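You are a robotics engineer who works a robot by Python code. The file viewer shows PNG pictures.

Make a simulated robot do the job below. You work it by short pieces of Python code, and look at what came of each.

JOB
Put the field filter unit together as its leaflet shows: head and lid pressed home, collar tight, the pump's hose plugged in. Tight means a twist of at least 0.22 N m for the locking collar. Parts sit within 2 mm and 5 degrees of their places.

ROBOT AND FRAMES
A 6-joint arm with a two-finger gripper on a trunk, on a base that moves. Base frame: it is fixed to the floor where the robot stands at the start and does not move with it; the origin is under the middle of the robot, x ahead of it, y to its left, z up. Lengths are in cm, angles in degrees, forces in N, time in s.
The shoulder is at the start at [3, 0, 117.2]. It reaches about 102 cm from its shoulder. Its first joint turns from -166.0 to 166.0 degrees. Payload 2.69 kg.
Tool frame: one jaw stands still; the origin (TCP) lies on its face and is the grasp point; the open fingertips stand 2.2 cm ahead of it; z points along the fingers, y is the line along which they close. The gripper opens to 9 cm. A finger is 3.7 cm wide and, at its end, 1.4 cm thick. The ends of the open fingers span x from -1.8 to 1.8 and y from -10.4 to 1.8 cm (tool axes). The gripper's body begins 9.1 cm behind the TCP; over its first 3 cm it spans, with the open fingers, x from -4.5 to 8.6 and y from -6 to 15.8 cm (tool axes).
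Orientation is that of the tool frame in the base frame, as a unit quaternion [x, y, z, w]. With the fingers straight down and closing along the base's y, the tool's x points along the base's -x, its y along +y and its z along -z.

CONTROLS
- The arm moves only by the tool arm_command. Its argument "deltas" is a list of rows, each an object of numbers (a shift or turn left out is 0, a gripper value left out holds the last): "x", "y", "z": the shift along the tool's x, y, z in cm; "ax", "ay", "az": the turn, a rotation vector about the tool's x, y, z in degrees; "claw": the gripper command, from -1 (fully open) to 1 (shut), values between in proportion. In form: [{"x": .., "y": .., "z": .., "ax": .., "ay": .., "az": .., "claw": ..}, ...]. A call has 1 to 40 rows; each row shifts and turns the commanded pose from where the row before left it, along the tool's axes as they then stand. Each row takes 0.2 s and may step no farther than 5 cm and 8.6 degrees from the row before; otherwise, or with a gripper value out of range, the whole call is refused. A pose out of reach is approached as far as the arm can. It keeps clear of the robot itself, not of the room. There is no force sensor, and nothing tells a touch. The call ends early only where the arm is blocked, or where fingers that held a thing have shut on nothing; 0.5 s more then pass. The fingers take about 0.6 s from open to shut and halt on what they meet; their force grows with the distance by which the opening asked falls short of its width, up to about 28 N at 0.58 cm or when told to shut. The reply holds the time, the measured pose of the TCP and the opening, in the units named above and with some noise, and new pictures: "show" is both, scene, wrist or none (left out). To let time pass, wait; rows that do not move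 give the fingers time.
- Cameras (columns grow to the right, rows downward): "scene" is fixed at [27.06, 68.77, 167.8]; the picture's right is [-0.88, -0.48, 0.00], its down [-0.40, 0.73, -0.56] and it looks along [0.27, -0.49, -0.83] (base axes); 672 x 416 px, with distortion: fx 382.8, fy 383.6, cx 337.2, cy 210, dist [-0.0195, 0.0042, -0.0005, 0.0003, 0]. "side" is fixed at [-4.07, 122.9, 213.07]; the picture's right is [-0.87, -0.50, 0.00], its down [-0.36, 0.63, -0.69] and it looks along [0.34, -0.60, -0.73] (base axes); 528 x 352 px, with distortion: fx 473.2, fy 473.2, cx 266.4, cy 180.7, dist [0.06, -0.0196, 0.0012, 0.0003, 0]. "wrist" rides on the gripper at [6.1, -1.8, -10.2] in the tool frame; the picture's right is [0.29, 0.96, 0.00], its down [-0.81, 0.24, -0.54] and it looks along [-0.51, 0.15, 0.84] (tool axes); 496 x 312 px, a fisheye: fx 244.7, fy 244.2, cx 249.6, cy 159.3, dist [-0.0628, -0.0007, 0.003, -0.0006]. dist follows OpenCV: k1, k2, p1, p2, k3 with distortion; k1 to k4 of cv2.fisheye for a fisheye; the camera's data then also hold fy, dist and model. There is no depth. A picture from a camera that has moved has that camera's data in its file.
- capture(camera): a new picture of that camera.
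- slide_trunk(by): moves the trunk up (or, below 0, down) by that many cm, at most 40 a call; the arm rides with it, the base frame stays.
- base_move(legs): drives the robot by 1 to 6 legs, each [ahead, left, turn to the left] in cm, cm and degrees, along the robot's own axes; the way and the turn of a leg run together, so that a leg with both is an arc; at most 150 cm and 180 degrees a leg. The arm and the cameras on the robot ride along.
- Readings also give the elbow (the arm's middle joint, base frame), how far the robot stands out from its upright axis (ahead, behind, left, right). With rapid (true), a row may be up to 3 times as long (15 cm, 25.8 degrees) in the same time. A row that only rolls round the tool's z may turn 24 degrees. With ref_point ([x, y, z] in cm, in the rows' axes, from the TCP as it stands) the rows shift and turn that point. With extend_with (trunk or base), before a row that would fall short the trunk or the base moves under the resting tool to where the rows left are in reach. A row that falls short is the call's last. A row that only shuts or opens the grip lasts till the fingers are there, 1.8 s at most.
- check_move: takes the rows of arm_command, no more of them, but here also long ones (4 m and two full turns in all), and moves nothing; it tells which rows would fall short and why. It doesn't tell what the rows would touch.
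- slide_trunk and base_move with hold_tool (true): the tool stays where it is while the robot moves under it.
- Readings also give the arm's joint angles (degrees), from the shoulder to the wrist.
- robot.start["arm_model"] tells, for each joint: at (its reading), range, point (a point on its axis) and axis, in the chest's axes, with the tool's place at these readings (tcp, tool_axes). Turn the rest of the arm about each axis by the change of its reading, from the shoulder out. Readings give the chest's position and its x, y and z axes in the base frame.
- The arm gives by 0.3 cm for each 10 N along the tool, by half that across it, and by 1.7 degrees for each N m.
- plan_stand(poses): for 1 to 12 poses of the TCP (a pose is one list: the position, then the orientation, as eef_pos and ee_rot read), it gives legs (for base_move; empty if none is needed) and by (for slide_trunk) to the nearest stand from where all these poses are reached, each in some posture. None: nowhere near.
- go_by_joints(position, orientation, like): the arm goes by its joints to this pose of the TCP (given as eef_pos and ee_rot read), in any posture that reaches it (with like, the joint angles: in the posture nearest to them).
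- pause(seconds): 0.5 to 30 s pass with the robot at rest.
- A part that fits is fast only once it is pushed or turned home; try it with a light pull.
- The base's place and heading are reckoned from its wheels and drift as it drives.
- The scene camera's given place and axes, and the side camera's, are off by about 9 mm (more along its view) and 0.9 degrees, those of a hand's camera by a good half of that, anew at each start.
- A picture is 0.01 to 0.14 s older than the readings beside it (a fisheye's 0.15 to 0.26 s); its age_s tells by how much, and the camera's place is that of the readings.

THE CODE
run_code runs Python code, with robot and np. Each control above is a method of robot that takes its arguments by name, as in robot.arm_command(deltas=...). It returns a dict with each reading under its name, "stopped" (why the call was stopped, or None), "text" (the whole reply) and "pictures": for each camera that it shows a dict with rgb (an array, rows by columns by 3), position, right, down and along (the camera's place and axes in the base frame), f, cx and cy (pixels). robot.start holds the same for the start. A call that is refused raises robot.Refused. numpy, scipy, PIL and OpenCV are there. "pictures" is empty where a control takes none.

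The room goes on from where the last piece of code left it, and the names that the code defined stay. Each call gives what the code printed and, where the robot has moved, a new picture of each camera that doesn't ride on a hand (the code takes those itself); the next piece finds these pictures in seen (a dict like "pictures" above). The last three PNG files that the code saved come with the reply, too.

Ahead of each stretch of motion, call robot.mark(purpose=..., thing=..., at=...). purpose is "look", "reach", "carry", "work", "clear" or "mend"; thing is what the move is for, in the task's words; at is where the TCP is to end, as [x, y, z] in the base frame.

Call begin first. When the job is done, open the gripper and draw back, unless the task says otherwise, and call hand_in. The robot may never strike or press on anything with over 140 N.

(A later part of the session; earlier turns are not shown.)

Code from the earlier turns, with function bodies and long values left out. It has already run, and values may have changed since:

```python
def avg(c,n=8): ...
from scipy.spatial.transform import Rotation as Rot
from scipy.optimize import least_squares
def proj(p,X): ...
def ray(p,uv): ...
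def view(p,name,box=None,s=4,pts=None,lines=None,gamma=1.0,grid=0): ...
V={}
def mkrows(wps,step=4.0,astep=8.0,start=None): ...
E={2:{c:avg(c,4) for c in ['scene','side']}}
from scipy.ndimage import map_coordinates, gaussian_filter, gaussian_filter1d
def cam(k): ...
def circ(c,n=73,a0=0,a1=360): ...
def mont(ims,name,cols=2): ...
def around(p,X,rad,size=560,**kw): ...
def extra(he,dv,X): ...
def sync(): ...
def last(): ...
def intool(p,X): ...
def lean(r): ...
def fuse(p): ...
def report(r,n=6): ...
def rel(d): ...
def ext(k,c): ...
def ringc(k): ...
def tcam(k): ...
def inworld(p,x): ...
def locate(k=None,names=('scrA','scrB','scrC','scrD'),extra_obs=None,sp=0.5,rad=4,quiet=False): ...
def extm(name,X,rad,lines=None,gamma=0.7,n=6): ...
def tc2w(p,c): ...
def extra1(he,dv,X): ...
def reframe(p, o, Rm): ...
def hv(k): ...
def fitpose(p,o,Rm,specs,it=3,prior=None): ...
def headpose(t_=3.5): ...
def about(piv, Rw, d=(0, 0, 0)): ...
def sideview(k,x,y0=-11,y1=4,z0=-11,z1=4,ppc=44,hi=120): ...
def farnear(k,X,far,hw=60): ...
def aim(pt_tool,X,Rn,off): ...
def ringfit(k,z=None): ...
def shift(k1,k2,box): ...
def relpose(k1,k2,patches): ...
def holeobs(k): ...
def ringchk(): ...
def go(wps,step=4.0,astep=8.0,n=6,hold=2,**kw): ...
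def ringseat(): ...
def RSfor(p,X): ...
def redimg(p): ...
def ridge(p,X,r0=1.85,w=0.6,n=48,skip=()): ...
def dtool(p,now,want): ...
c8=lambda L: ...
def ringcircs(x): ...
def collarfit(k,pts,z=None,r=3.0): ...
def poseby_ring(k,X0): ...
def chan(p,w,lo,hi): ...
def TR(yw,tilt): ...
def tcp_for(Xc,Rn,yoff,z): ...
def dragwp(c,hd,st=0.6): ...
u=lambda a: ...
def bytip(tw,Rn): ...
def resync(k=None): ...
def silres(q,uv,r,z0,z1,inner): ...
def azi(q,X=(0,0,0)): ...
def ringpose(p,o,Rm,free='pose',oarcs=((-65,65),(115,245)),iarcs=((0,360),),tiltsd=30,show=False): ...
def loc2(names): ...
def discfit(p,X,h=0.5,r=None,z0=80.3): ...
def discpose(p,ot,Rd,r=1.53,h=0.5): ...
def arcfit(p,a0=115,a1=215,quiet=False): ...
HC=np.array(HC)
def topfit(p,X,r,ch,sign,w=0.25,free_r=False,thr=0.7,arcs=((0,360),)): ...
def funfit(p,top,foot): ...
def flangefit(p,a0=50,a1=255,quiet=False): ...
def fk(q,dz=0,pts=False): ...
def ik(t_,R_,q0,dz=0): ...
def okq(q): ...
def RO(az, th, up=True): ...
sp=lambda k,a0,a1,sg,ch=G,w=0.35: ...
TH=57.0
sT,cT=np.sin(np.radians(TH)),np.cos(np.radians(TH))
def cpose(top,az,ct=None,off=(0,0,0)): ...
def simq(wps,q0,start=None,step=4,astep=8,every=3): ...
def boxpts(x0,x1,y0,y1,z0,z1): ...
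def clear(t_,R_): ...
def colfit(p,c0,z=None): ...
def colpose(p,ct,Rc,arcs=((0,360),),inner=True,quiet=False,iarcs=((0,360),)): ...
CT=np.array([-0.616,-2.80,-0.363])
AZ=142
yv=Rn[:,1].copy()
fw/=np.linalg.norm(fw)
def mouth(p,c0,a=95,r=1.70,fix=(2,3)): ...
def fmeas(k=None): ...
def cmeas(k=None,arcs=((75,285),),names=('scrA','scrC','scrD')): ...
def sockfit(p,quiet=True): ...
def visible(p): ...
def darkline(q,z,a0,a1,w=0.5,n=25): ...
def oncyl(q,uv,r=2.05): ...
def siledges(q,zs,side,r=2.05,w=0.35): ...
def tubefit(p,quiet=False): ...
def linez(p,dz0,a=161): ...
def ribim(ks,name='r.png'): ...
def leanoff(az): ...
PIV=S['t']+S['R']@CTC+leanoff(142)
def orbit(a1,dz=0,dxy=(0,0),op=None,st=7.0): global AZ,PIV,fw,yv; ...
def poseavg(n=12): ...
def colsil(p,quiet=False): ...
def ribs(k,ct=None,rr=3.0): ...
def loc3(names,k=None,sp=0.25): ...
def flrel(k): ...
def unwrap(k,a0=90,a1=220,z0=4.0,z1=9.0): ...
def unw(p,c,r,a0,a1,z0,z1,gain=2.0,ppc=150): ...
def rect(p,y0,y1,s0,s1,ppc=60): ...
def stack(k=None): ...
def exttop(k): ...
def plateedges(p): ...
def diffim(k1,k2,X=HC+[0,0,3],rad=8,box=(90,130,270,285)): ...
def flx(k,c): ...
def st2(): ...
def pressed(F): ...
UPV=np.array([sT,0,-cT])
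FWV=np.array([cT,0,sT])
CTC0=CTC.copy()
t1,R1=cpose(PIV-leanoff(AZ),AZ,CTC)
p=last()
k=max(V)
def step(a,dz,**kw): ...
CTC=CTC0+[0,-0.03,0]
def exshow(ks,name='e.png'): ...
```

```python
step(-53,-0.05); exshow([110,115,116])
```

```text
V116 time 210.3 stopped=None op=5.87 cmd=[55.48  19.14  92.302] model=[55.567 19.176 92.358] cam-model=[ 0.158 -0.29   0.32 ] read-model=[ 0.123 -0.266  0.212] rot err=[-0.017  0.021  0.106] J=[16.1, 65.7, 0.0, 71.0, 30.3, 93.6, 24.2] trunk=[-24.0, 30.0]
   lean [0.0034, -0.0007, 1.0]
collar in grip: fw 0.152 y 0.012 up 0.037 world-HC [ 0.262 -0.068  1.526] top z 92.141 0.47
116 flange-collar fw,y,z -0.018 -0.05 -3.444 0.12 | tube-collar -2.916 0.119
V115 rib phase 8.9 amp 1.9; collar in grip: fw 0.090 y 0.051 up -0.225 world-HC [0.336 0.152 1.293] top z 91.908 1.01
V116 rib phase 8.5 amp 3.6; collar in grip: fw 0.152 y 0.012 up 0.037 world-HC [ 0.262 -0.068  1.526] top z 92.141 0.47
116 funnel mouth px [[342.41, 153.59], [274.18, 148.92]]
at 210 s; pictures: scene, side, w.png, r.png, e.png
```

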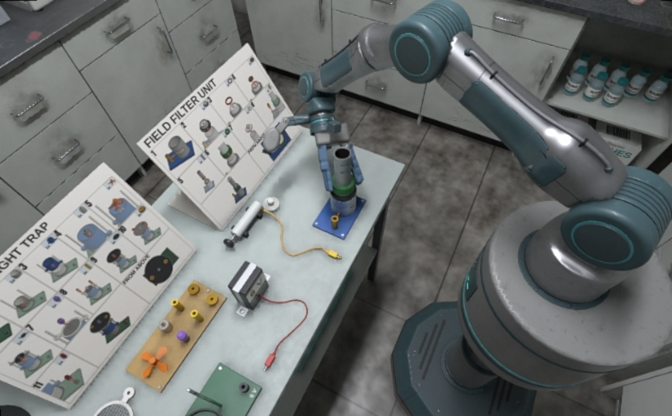

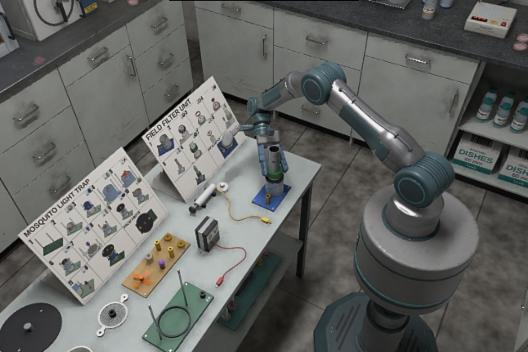

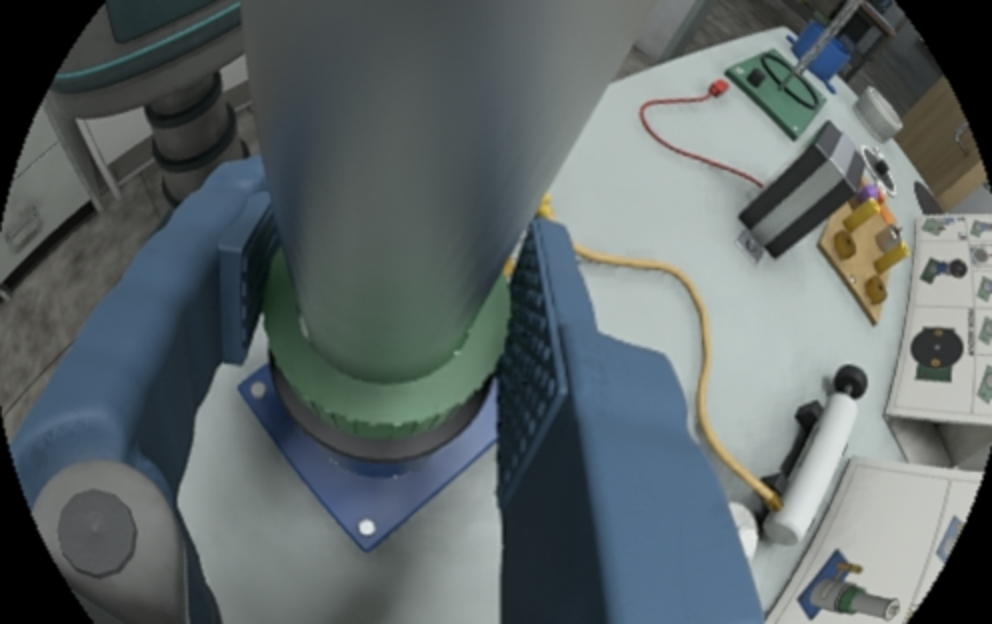

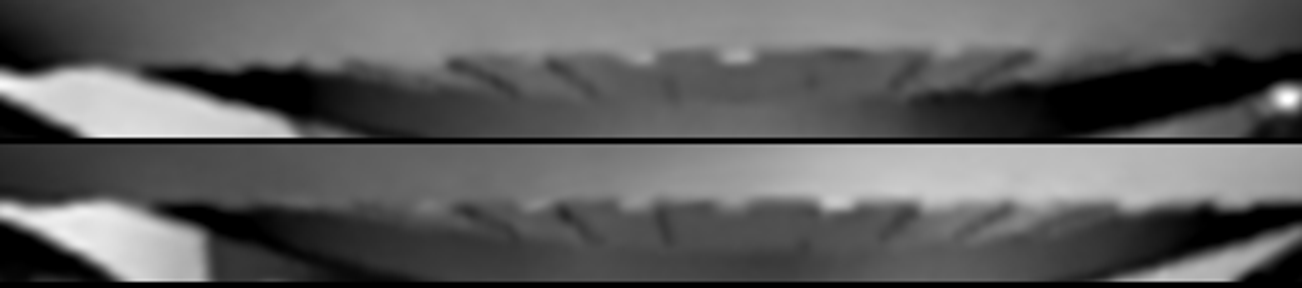

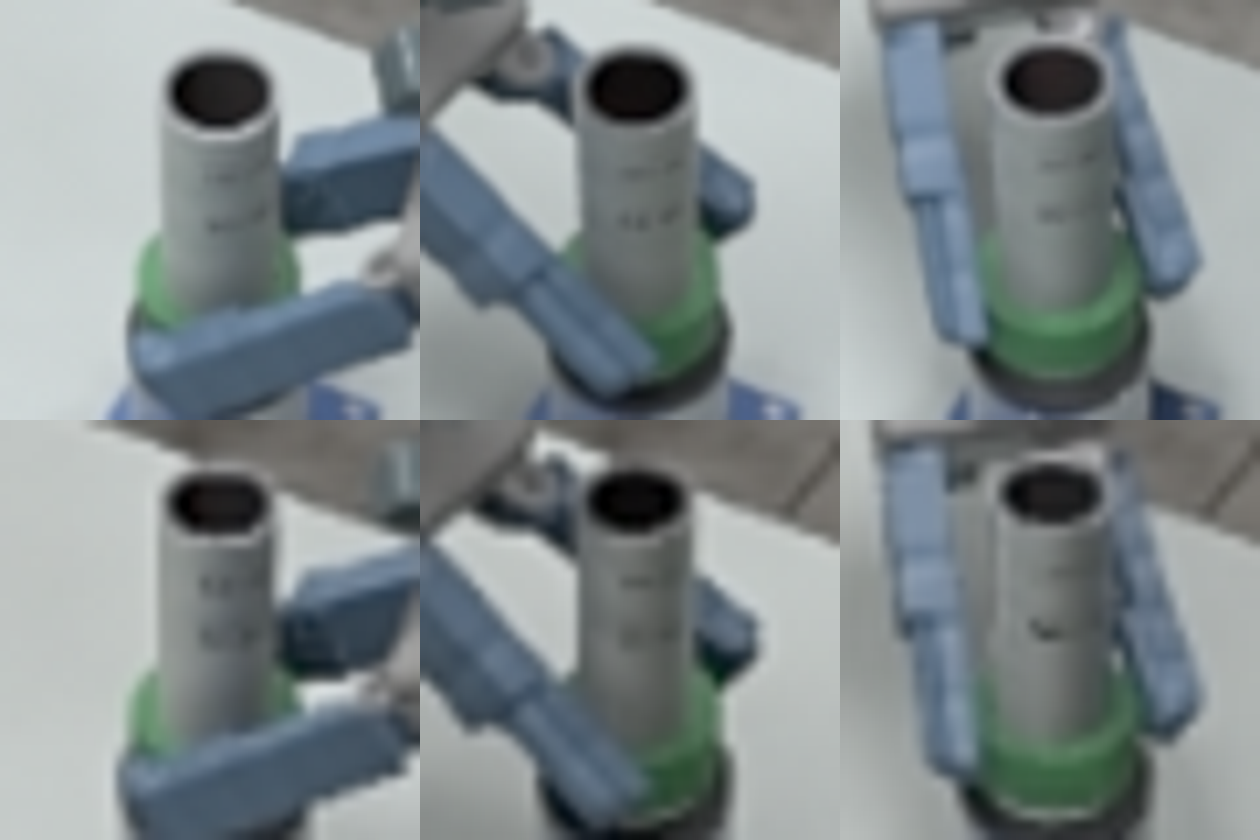

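```python
for k in (69,86,114,115,87,116,88): print(k,flx(k,'scene'),flx(k,'side'))
mont([around(ext(k,c),HC+[0,0,-0.5],5,size=420,gamma=0.6) for c in('scene','side') for k in (69,87,116)],'e.png',cols=3)
def tubefit2(p):
    # funnel axis with tilt, from both silhouettes
    c_=colsil(p,True); o=np.array([c_[0],c_[1],c_[2]]); Rm=np.eye(3); g_=p['rgb'].mean(2)
    for it in range(3):
        q=reframe(p,o,Rm); oo=q['position'][:2]; d=np.linalg.norm(oo); e=[]
        for side in (1,-1):
            a=np.arctan2(oo[1],oo[0])+side*np.arccos(2.05/d)
            for z in np.linspace(1,8.0,50):
                rs=np.linspace(1.85,2.25,61); uv=proj(q,np.c_[rs*np.cos(a),rs*np.sin(a),np.full(61,z)])
                if uv.min()<2: continue
                v=np.stack([map_coordinates(p['rgb'][...,i],[uv[:,1],uv[:,0]],order=3) for i in range(3)]); dd=np.linalg.norm(np.gradient(v,axis=1),axis=0)/np.linalg.norm(uv[1]-uv[0]); i=dd.argmax()
                if 1<i<59 and dd[i]>5: e.append(uv[i])
        e=np.array(e)
        def g(x):
            q=reframe(p,o+[x[0],x[1],0],Rot.from_rotvec([x[2],x[3],0],degrees=True).as_matrix()@Rm); v=ray(q,e); n=np.linalg.norm(v[:,:2],axis=1); d=-q['position'][:2]
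            return (np.abs(v[:,0]*d[1]-v[:,1]*d[0])/n-2.05)*60*n
        s=least_squares(g,np.zeros(4),loss='cauchy',f_scale=0.3); o=o+[s.x[0],s.x[1],0]; Rm=Rot.from_rotvec([s.x[2],s.x[3],0],degrees=True).as_matrix()@Rm
    F=p['Rt'][:2,2]/np.linalg.norm(p['Rt'][:2,2]); Y=p['Rt'][:2,1]; d=(o-c_)[:2]; d7=d+7*Rm[:2,2]
    print('tube at collar fw,y',(d@F).round(3),(d@Y).round(3),'at +7',(d7@F).round(3),(d7@Y).round(3),len(e),np.median(abs(s.fun)).round(2))
for k in (84,85,86,87,88,112,113,114,115,116): print(k,end=' '); tubefit2(cam(k))
```

```text
69 [3.43 3.43 3.39] [3.45 3.45 3.44]
86 [4.02 3.44 3.38] [3.54 3.45 3.43]
114 [4.03 3.61 3.42] [3.63 3.49 3.46]
115 [3.56 3.4  3.35] [3.47 3.44 3.4 ]
87 [3.78 3.45 3.44] [3.59 3.49 3.48]
116 [3.33 3.38 3.34] [3.47 3.44 3.35]
88 [3.41 4.1  3.48] [3.41 3.81 3.51]
84 tube at collar fw,y -0.177 0.006 at +7 -0.141 0.039 97 0.22
85 tube at collar fw,y -0.122 0.02 at +7 -0.09 0.051 92 0.26
86 tube at collar fw,y -0.075 0.064 at +7 -0.047 0.077 94 0.5
87 tube at collar fw,y -0.007 0.002 at +7 -0.005 0.043 93 0.27
88 tube at collar fw,y -0.036 -0.022 at +7 -0.002 0.042 93 0.18
112 tube at collar fw,y -0.092 0.029 at +7 -0.101 0.065 96 0.24
113 tube at collar fw,y -0.106 0.016 at +7 -0.096 0.059 99 0.31
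114 tube at collar fw,y 0.025 0.064 at +7 -0.113 0.106 98 0.69
115 tube at collar fw,y -0.068 0.003 at +7 -0.116 0.018 93 0.29
116 tube at collar fw,y 0.005 0.028 at +7 -0.091 0.112 94 0.36
at 210 s; pictures: e.png
```

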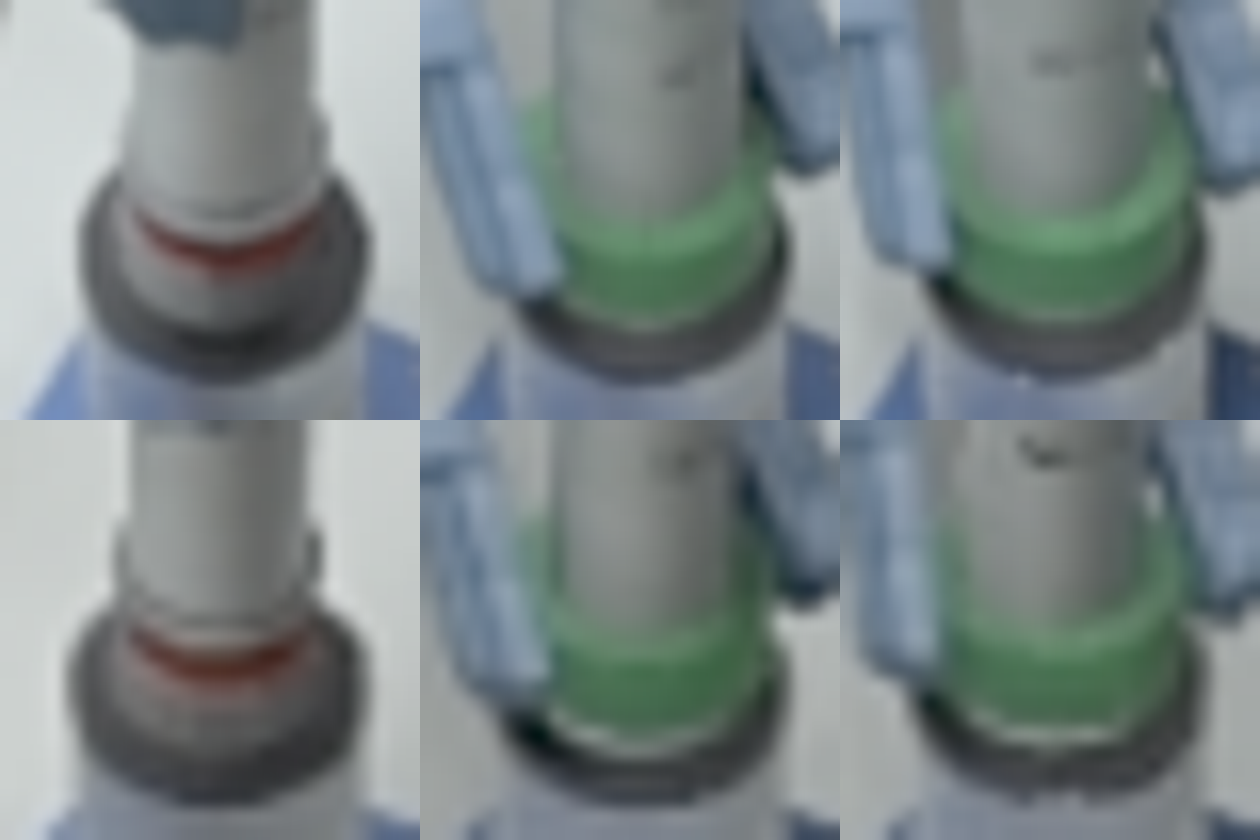

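```python
FL=0.0
def lpose(a,piv,F):
    t_,R_=cpose(piv-leanoff(a),a,CTC); f_=np.array([R_[0,2],R_[1,2],0])/sT; y_=R_[:,1]
    return t_+F*(0.005*f_+np.array([0.006,0,-0.026])),Rot.from_rotvec(-0.027*F*np.cross([0,0,1],y_),degrees=True).as_matrix()@R_
def orbit(a1,dz=0,dxy=(0,0),op=None,st=7.0,F=None):
    global AZ,PIV,fw,yv,FL
    n=max(1,int(np.ceil(abs(a1-AZ)/st))); wps=[]; d=np.array([dxy[0],dxy[1],dz]); F=FL if F is None else F
    for i in range(1,n+1):
        a=AZ+(a1-AZ)*i/n; t_,R_=lpose(a,PIV+d*i/n,FL+(F-FL)*i/n); wps.append((t_,R_,op if i==1 else None))
    rows,_,_=mkrows(wps); ck=robot.check_move(deltas=rows)
    assert 'every row is in reach' in ck['text'],ck['text']
    go(wps); AZ=a1; FL=F; PIV=PIV+d; Rn=RO(AZ,TH); yv=Rn[:,1].copy(); fw=np.array([Rn[0,2],Rn[1,2],0]); fw/=np.linalg.norm(fw)
step(-88,-0.02,op=5.35,F=18); exshow([110,116,117])
```

```text
V117 time 211.8 stopped=None op=5.84 cmd=[56.358 17.704 91.814] model=[56.252 17.712 91.986] cam-model=[ 0.071 -0.179  0.414] read-model=[ 0.108 -0.302  0.294] rot err=[0.208 0.832 0.318] J=[24.1, 58.1, 0.0, 90.6, 51.2, 74.5, 29.2] trunk=[-24.0, 30.0]
   lean [0.0013, -0.001, 1.0]
collar in grip: fw 0.239 y 0.008 up 0.017 world-HC [0.083 0.049 1.166] top z 91.782 0.56
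117 flange-collar fw,y,z -0.077 -0.009 -3.47 0.21 | tube-collar -0.366 0.281
V116 rib phase 8.5 amp 3.6; collar in grip: fw 0.152 y 0.012 up 0.037 world-HC [ 0.262 -0.068  1.526] top z 92.141 0.47
V117 rib phase 9.4 amp 2.5; collar in grip: fw 0.239 y 0.008 up 0.017 world-HC [0.083 0.049 1.166] top z 91.782 0.56
117 funnel mouth px [[342.82, 154.58], [275.24, 148.71]]
at 212 s; pictures: scene, side, w.png, r.png, e.png
```

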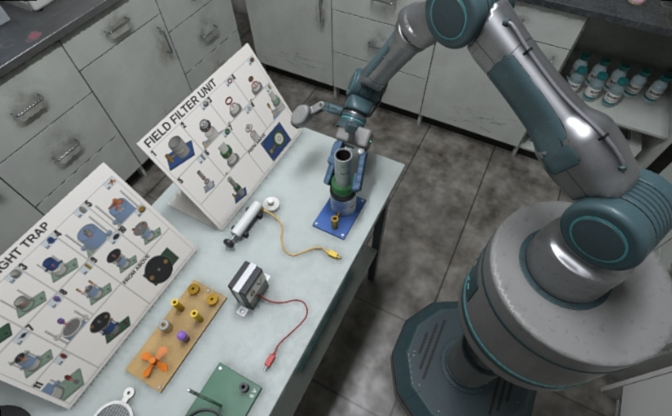

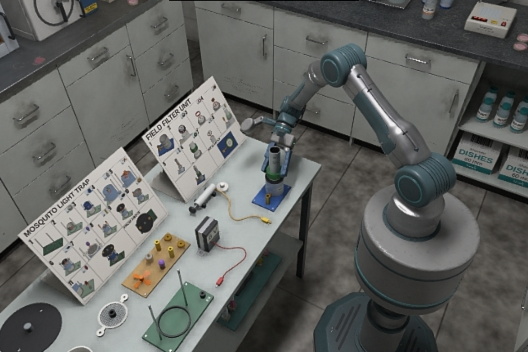

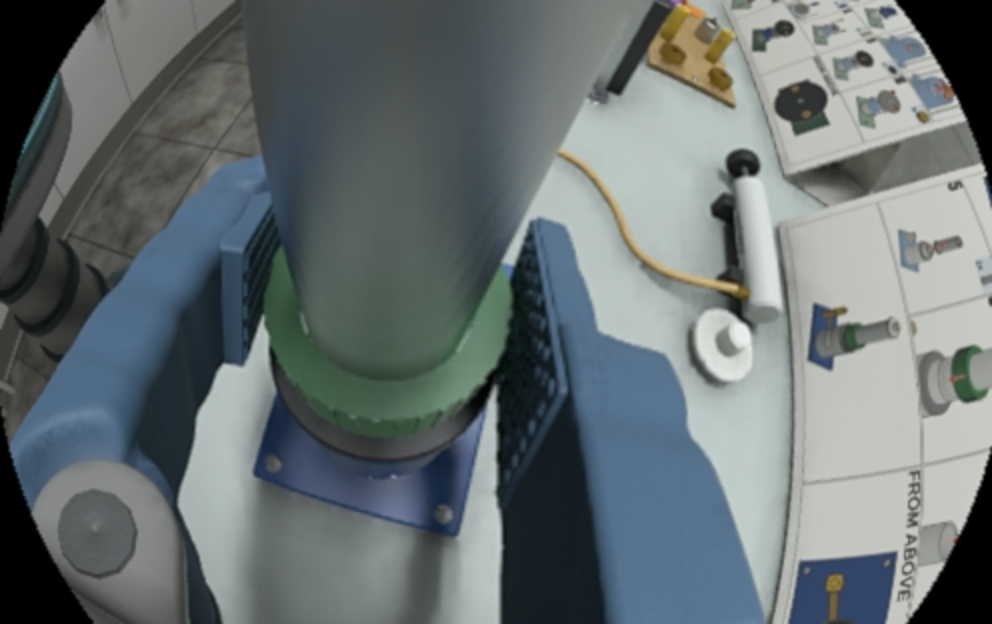

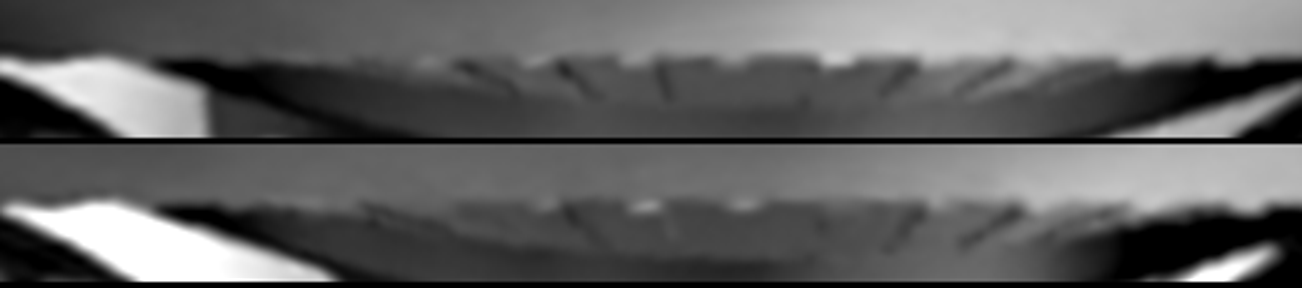

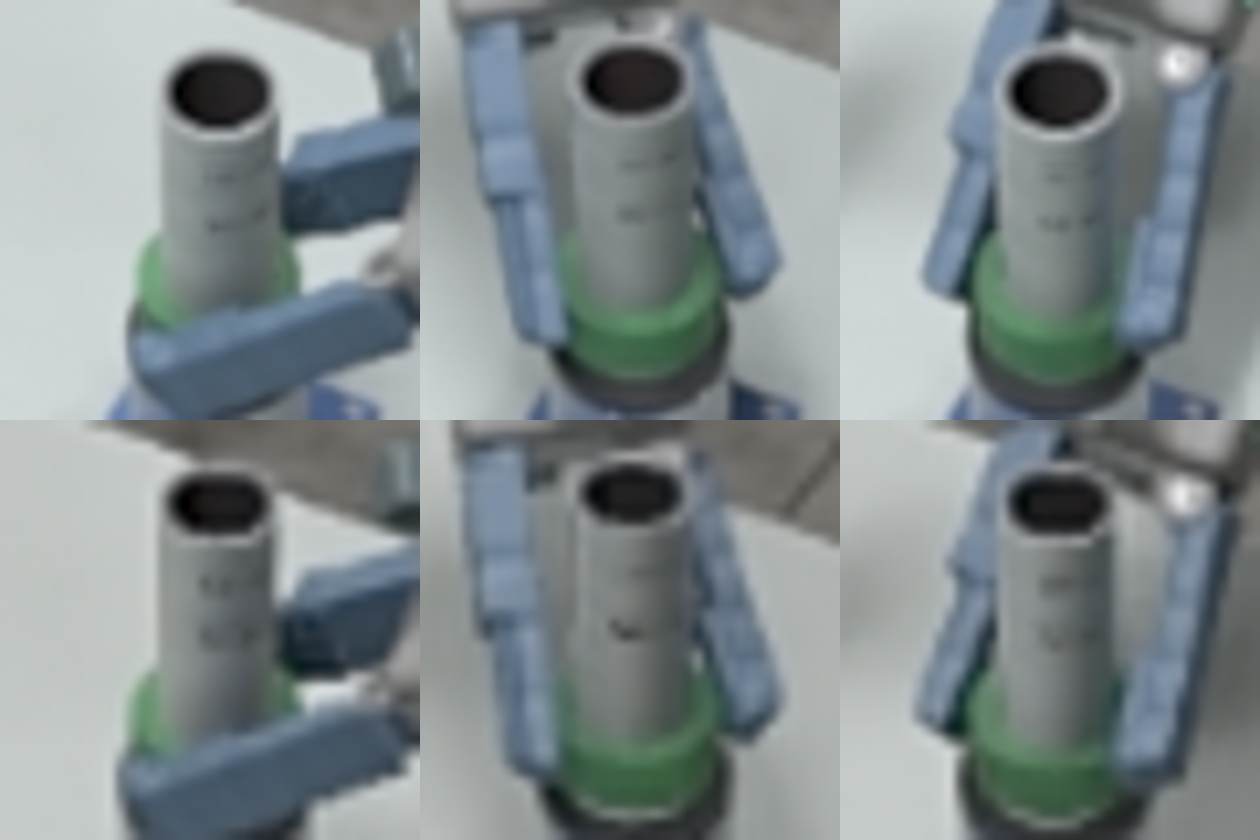

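```python
step(-123,-0.02); exshow([110,117,118])
```

```text
V118 time 213.3 stopped=None op=5.84 cmd=[56.157 15.972 91.794] model=[56.005 15.944 91.989] cam-model=[-0.047 -0.123  0.386] read-model=[ 0.165 -0.194  0.301] rot err=[0.367 0.668 0.712] J=[28.2, 50.2, 0.0, 113.3, 83.3, 57.3, 19.8] trunk=[-24.0, 30.0]
   lean [0.0008, -0.0014, 1.0]
collar in grip: fw 0.231 y 0.017 up 0.129 world-HC [ 0.016 -0.054  1.276] top z 91.891 0.47
118 flange-collar fw,y,z -0.083 -0.024 -3.423 0.18 | tube-collar -0.027 0.035
V117 rib phase 9.4 amp 2.5; collar in grip: fw 0.239 y 0.008 up 0.017 world-HC [0.083 0.049 1.166] top z 91.782 0.56
V118 rib phase 9.3 amp 2.9; collar in grip: fw 0.231 y 0.017 up 0.129 world-HC [ 0.016 -0.054  1.276] top z 91.891 0.47
118 funnel mouth px [[343.48, 154.92], [275.11, 149.7]]
at 213 s; pictures: scene, side, w.png, r.png, e.png
```

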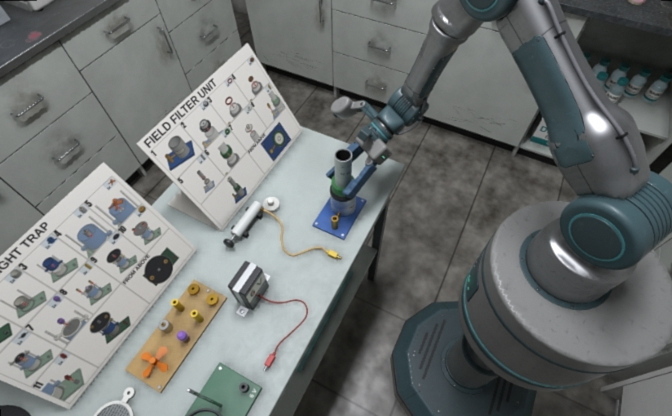

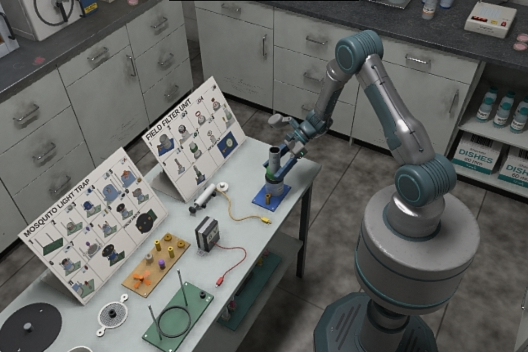

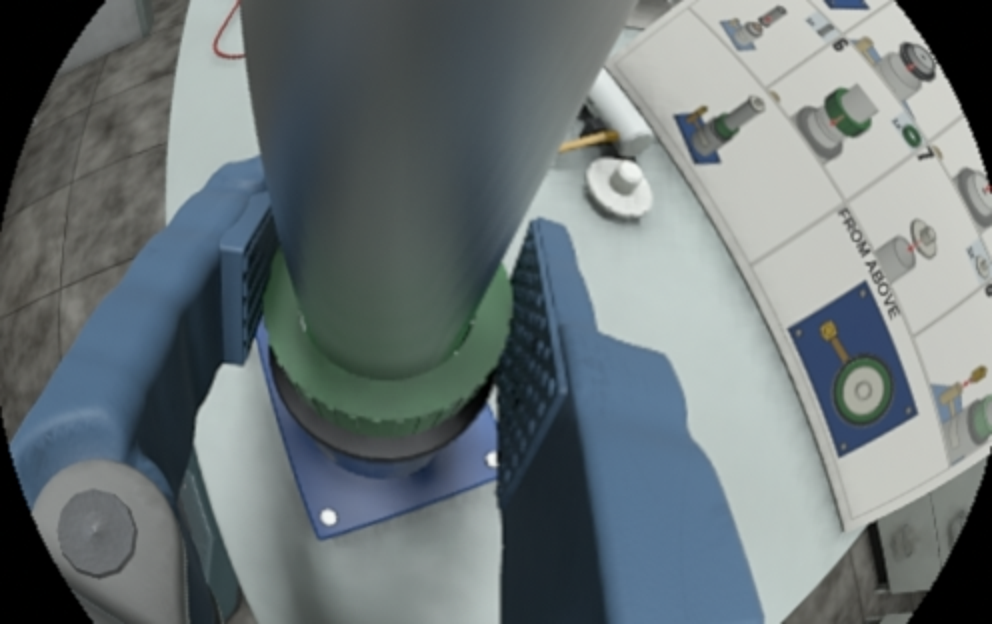

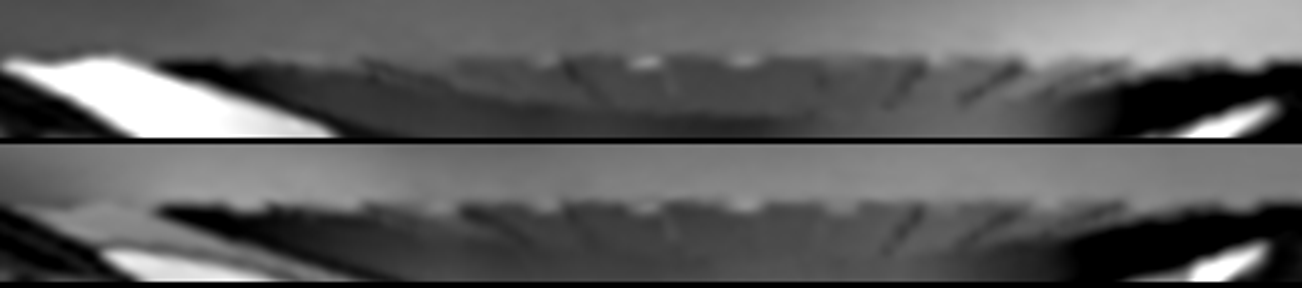

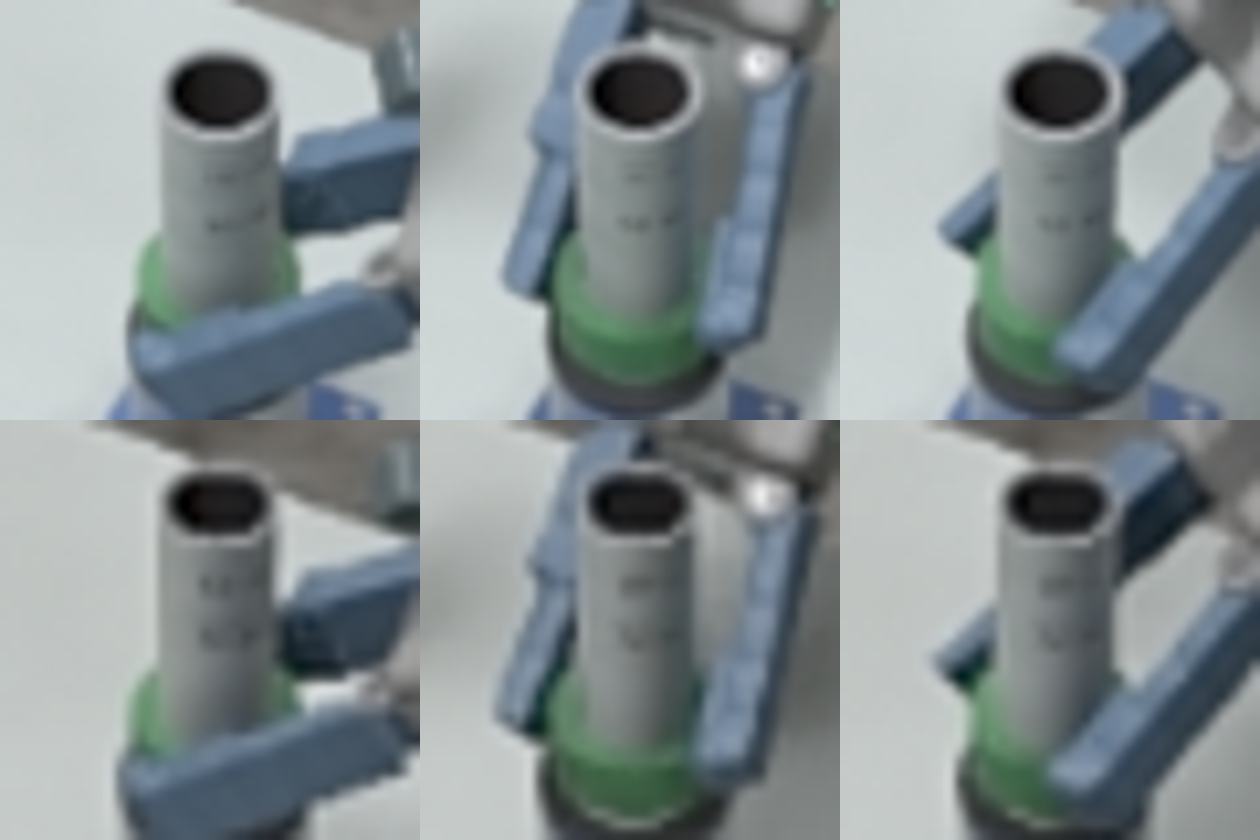

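```python
def yawlag(k=None):
    k=k or max(V); v=V[k]; q=v['r']; a=Rot.from_matrix(v['R']@v['Rc'].T).as_rotvec(degrees=True)[2]
    b=Rot.from_matrix(Rot.from_quat(q['ee_rot']).as_matrix()@v['Rc'].T).as_rotvec(degrees=True)[2]
    c=Rot.from_matrix(fk(q['joint angles'])[1]@v['Rc'].T).as_rotvec(degrees=True)[2]
    print(k,'yaw lag cam %.2f read %.2f joints %.2f'%(a,b,c))
step(-138,-0.01); exshow([110,118,119])
for k in (87,88,89,90,111,116,117,118,119): yawlag(k)
```

```text
V119 time 214.4 stopped=None op=5.84 cmd=[55.762 15.32  91.784] model=[55.601 15.346 91.987] cam-model=[ 0.002 -0.134  0.328] read-model=[ 0.079 -0.236  0.213] rot err=[0.632 0.37  0.55 ] J=[27.9, 47.8, 0.0, 122.4, 103.0, 54.4, 11.5] trunk=[-24.0, 30.0]
   lean [0.0007, -0.0008, 1.0]
collar in grip: fw 0.219 y 0.027 up 0.140 world-HC [ 0.008 -0.035  1.269] top z 91.884 0.51
119 flange-collar fw,y,z -0.064 -0.023 -3.438 0.17 | tube-collar -0.189 0.105
V118 rib phase 9.3 amp 2.9; collar in grip: fw 0.231 y 0.017 up 0.129 world-HC [ 0.016 -0.054  1.276] top z 91.891 0.47
V119 rib phase 9.0 amp 3.3; collar in grip: fw 0.219 y 0.027 up 0.140 world-HC [ 0.008 -0.035  1.269] top z 91.884 0.51
119 funnel mouth px [[342.9, 154.92], [274.84, 149.56]]
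87 yaw lag cam 0.27 read 0.25 joints 0.15
88 yaw lag cam 0.29 read 0.17 joints 0.19
89 yaw lag cam 0.30 read 0.32 joints 0.32
90 yaw lag cam 0.27 read 0.17 joints 0.13
111 yaw lag cam 0.13 read 0.18 joints 0.11
116 yaw lag cam 0.11 read 0.03 joints 0.10
117 yaw lag cam 0.32 read 0.33 joints 0.37
118 yaw lag cam 0.71 read 0.82 joints 0.70
119 yaw lag cam 0.55 read 0.52 joints 0.64
at 214 s; pictures: scene, side, w.png, r.png, e.png
```

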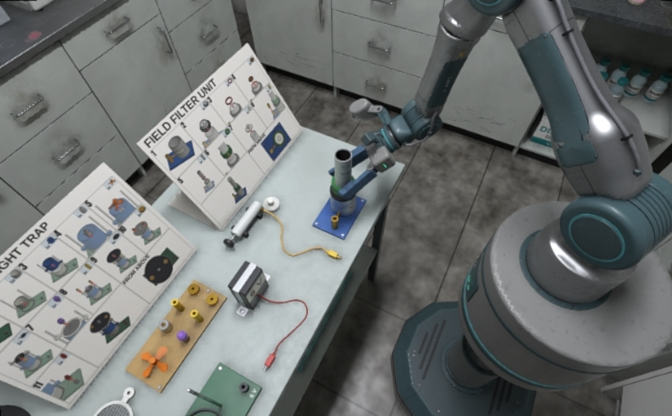

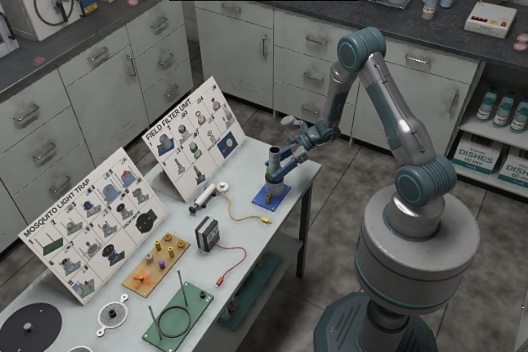

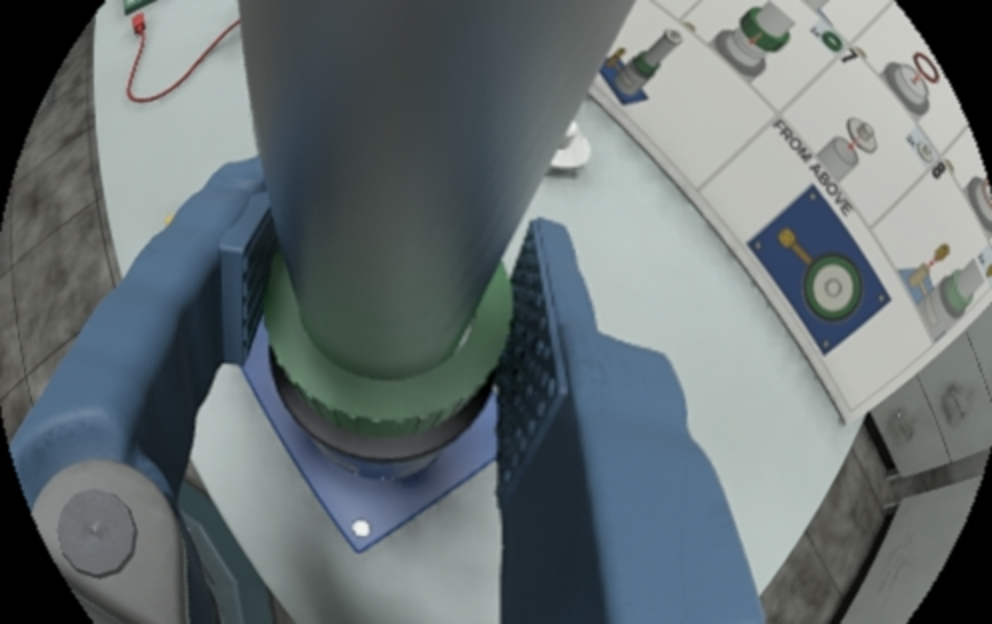

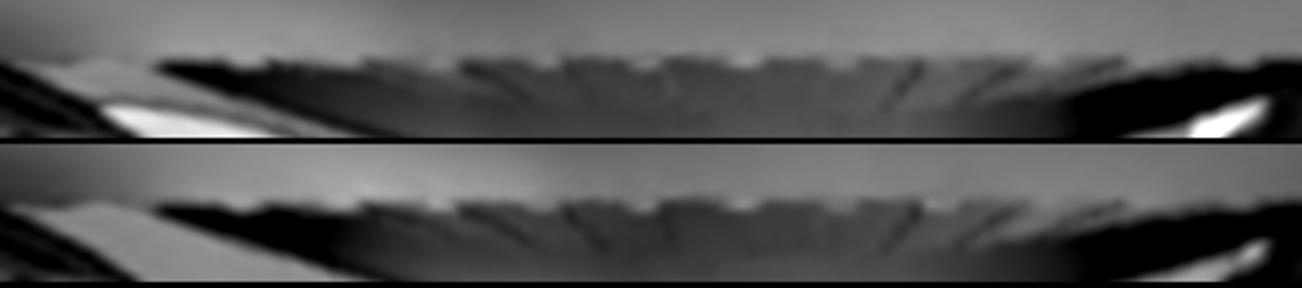

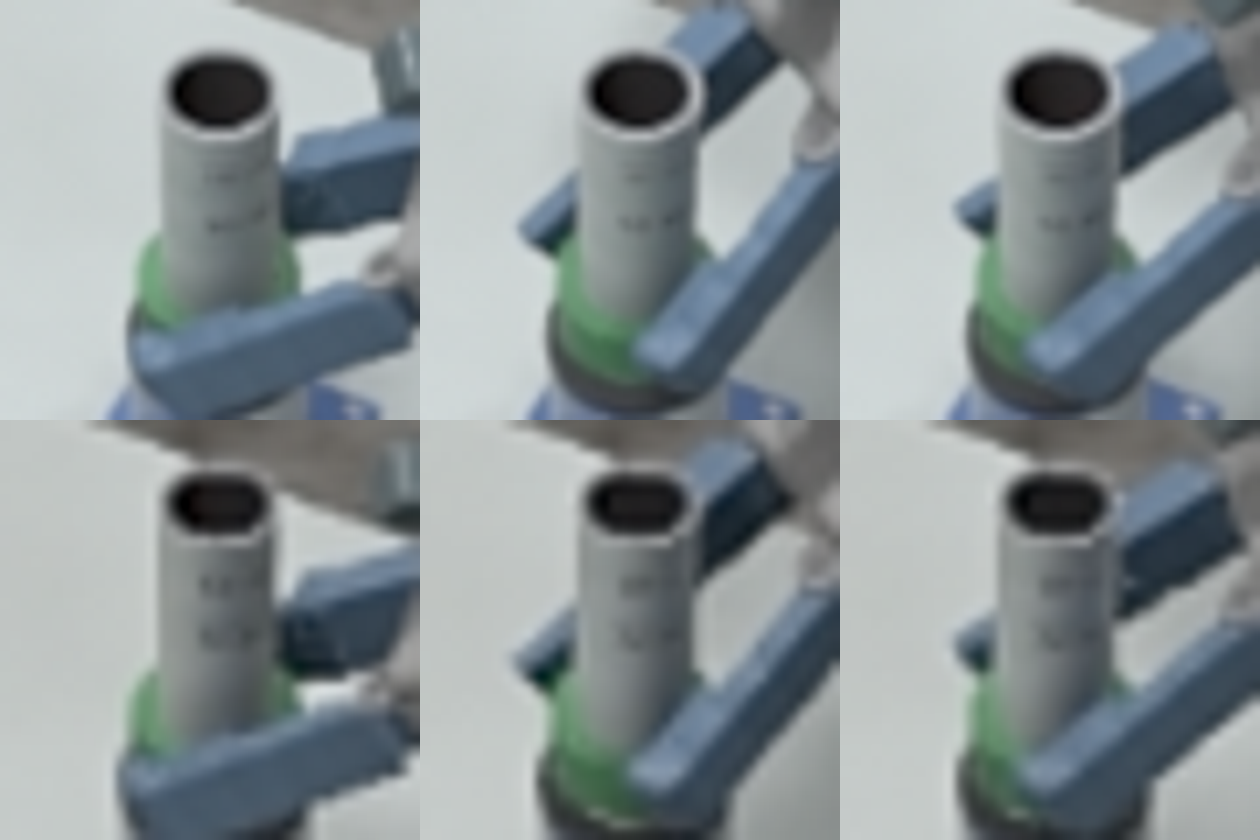

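```python
k=max(V)
view(last(),'w.png',s=2.2,gamma=0.9)
view(ext(k,'scene'),'s.png',s=2.0)
view(ext(k,'side'),'d.png',s=2.2)
print(V[k]['r']['text'] if 'text' in V[k]['r'] else V[k]['r'])
```

```text
time_s: 214.4
eef_pos: [55.68, 15.11, 92.2]
ee_rot: [0.819, 0.318, 0.444, -0.174]
opening: 5.84
joint angles: [27.9, 47.8, 0.0, 122.4, 103.0, 54.4, 11.5]
elbow: [31.5, 6.58, 141.57]
joints allow a turn about the tool's z of: [160.0, -180.0]
trunk travel left (down, up): [-24.0, 30.0]
robot x, y, heading: [-0.06, 22.42, -0.1]
stands out: [62.3, 27.0, 27.0, 27.1]
chest position: [0.09, 21.7, 117.07]
chest axes: [[1.0, 0.0005, -0.0007], [-0.0005, 1.0, 0.0008], [0.0007, -0.0008, 1.0]]
at 214 s; pictures: w.png, s.png, d.png
```

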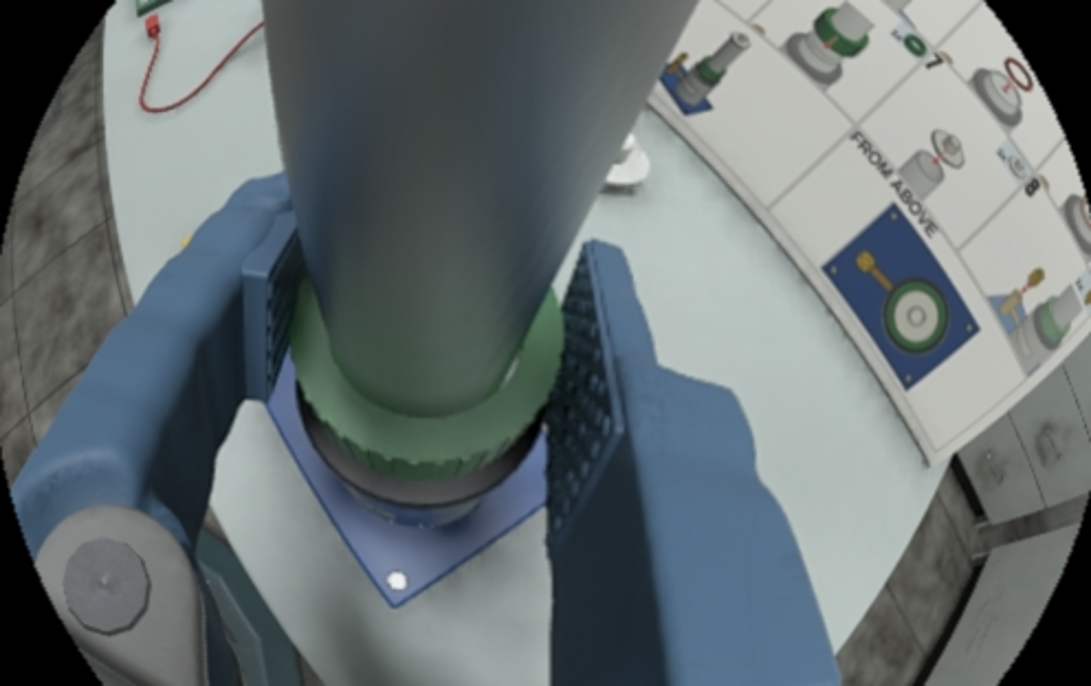

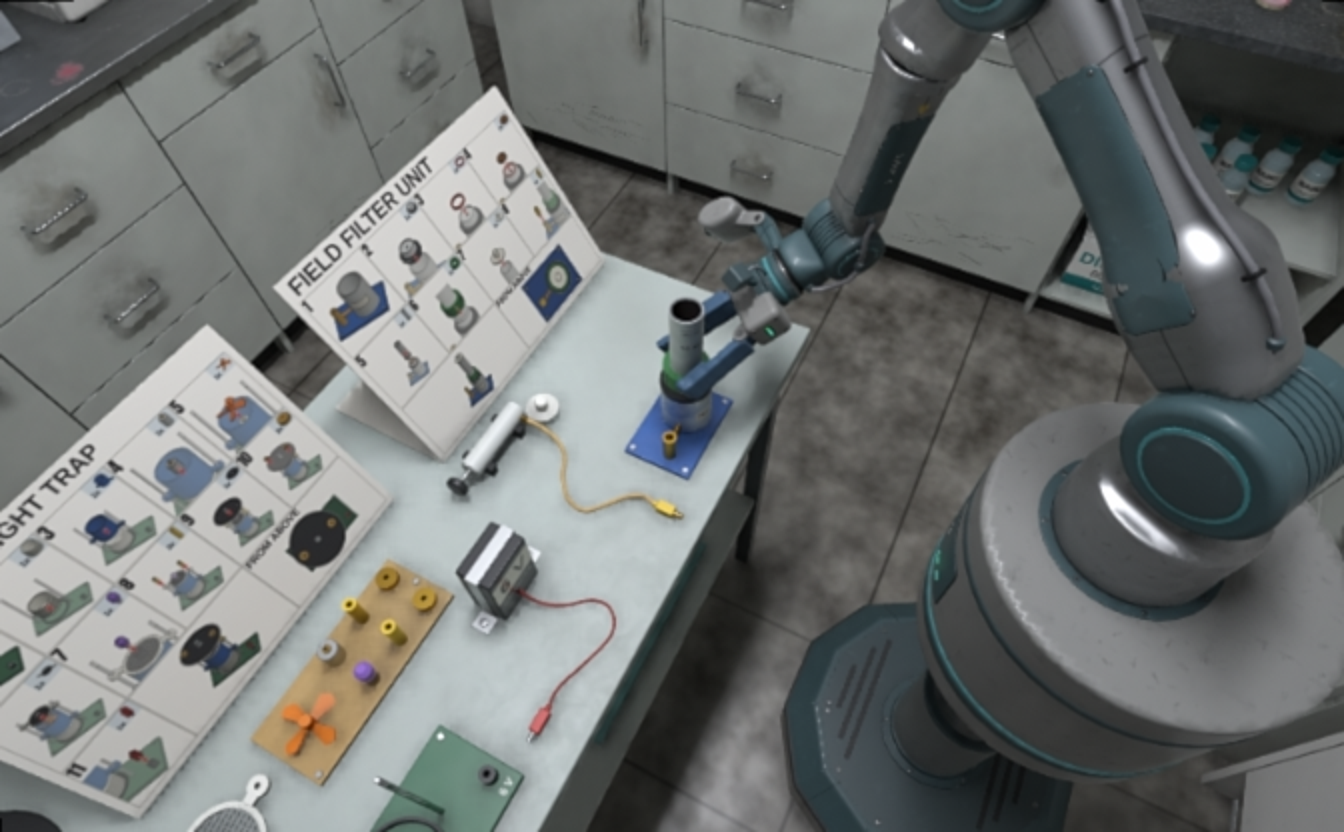

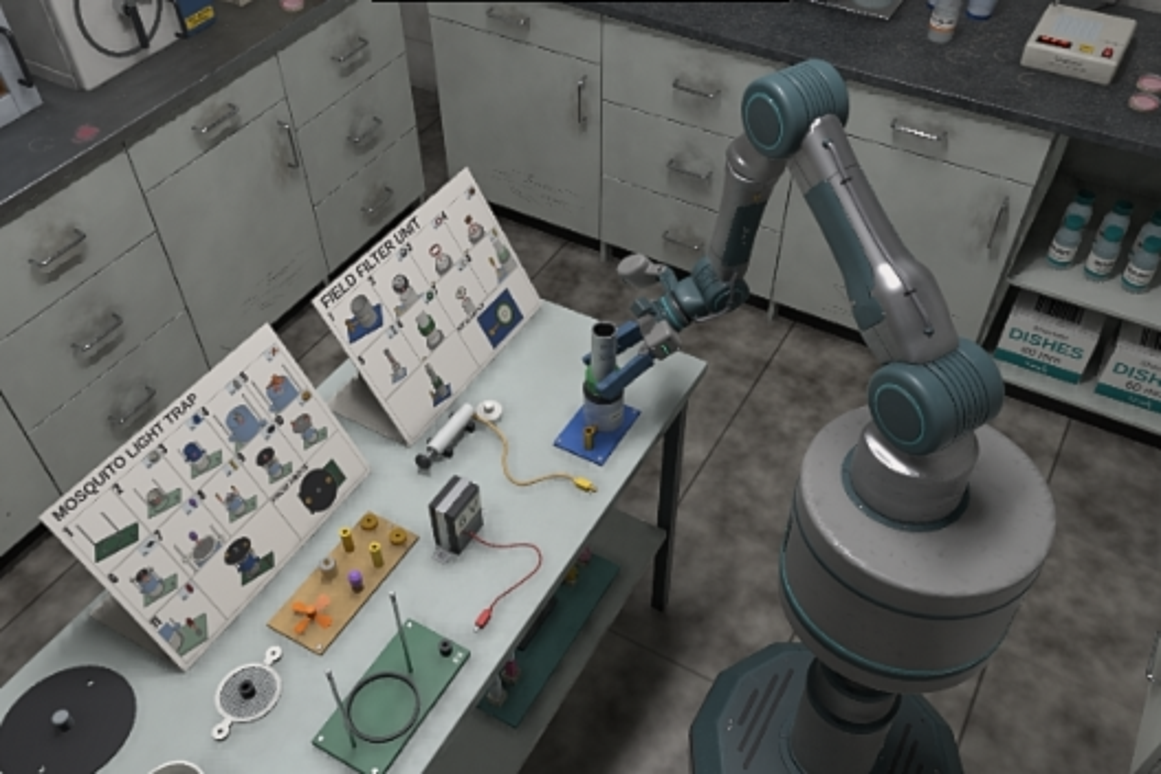

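```python
t_,R_=lpose(-156,PIV+[0,0,-0.01],FL)
robot.mark(purpose='work',thing='locking collar',at=[float(x) for x in t_])
step(-156,-0.01); yawlag(); exshow([max(V)-1,max(V)])
```

```text
V120 time 215.5 stopped=None op=5.84 cmd=[55.09  14.7   91.774] model=[54.911 14.744 91.988] cam-model=[-0.013 -0.077  0.418] read-model=[ 0.039 -0.014  0.132] rot err=[0.882 0.075 0.748] J=[24.7, 46.1, 0.0, 131.9, 129.3, 55.9, 2.2] trunk=[-24.0, 30.0]
   lean [0.0005, -0.0006, 1.0]
collar in grip: fw 0.225 y 0.031 up 0.131 world-HC [-0.036 -0.043  1.283] top z 91.898 0.5
120 flange-collar fw,y,z -0.065 -0.027 -3.377 0.19 | tube-collar -0.057 0.008
V119 rib phase 9.0 amp 3.3; collar in grip: fw 0.219 y 0.027 up 0.140 world-HC [ 0.008 -0.035  1.269] top z 91.884 0.51
V120 rib phase 9.0 amp 4.2; collar in grip: fw 0.225 y 0.031 up 0.131 world-HC [-0.036 -0.043  1.283] top z 91.898 0.5
120 funnel mouth px [[342.85, 154.85], [274.78, 149.54]]
120 yaw lag cam 0.75 read 0.86 joints 0.82
at 216 s; pictures: scene, side, w.png, r.png, e.png
```

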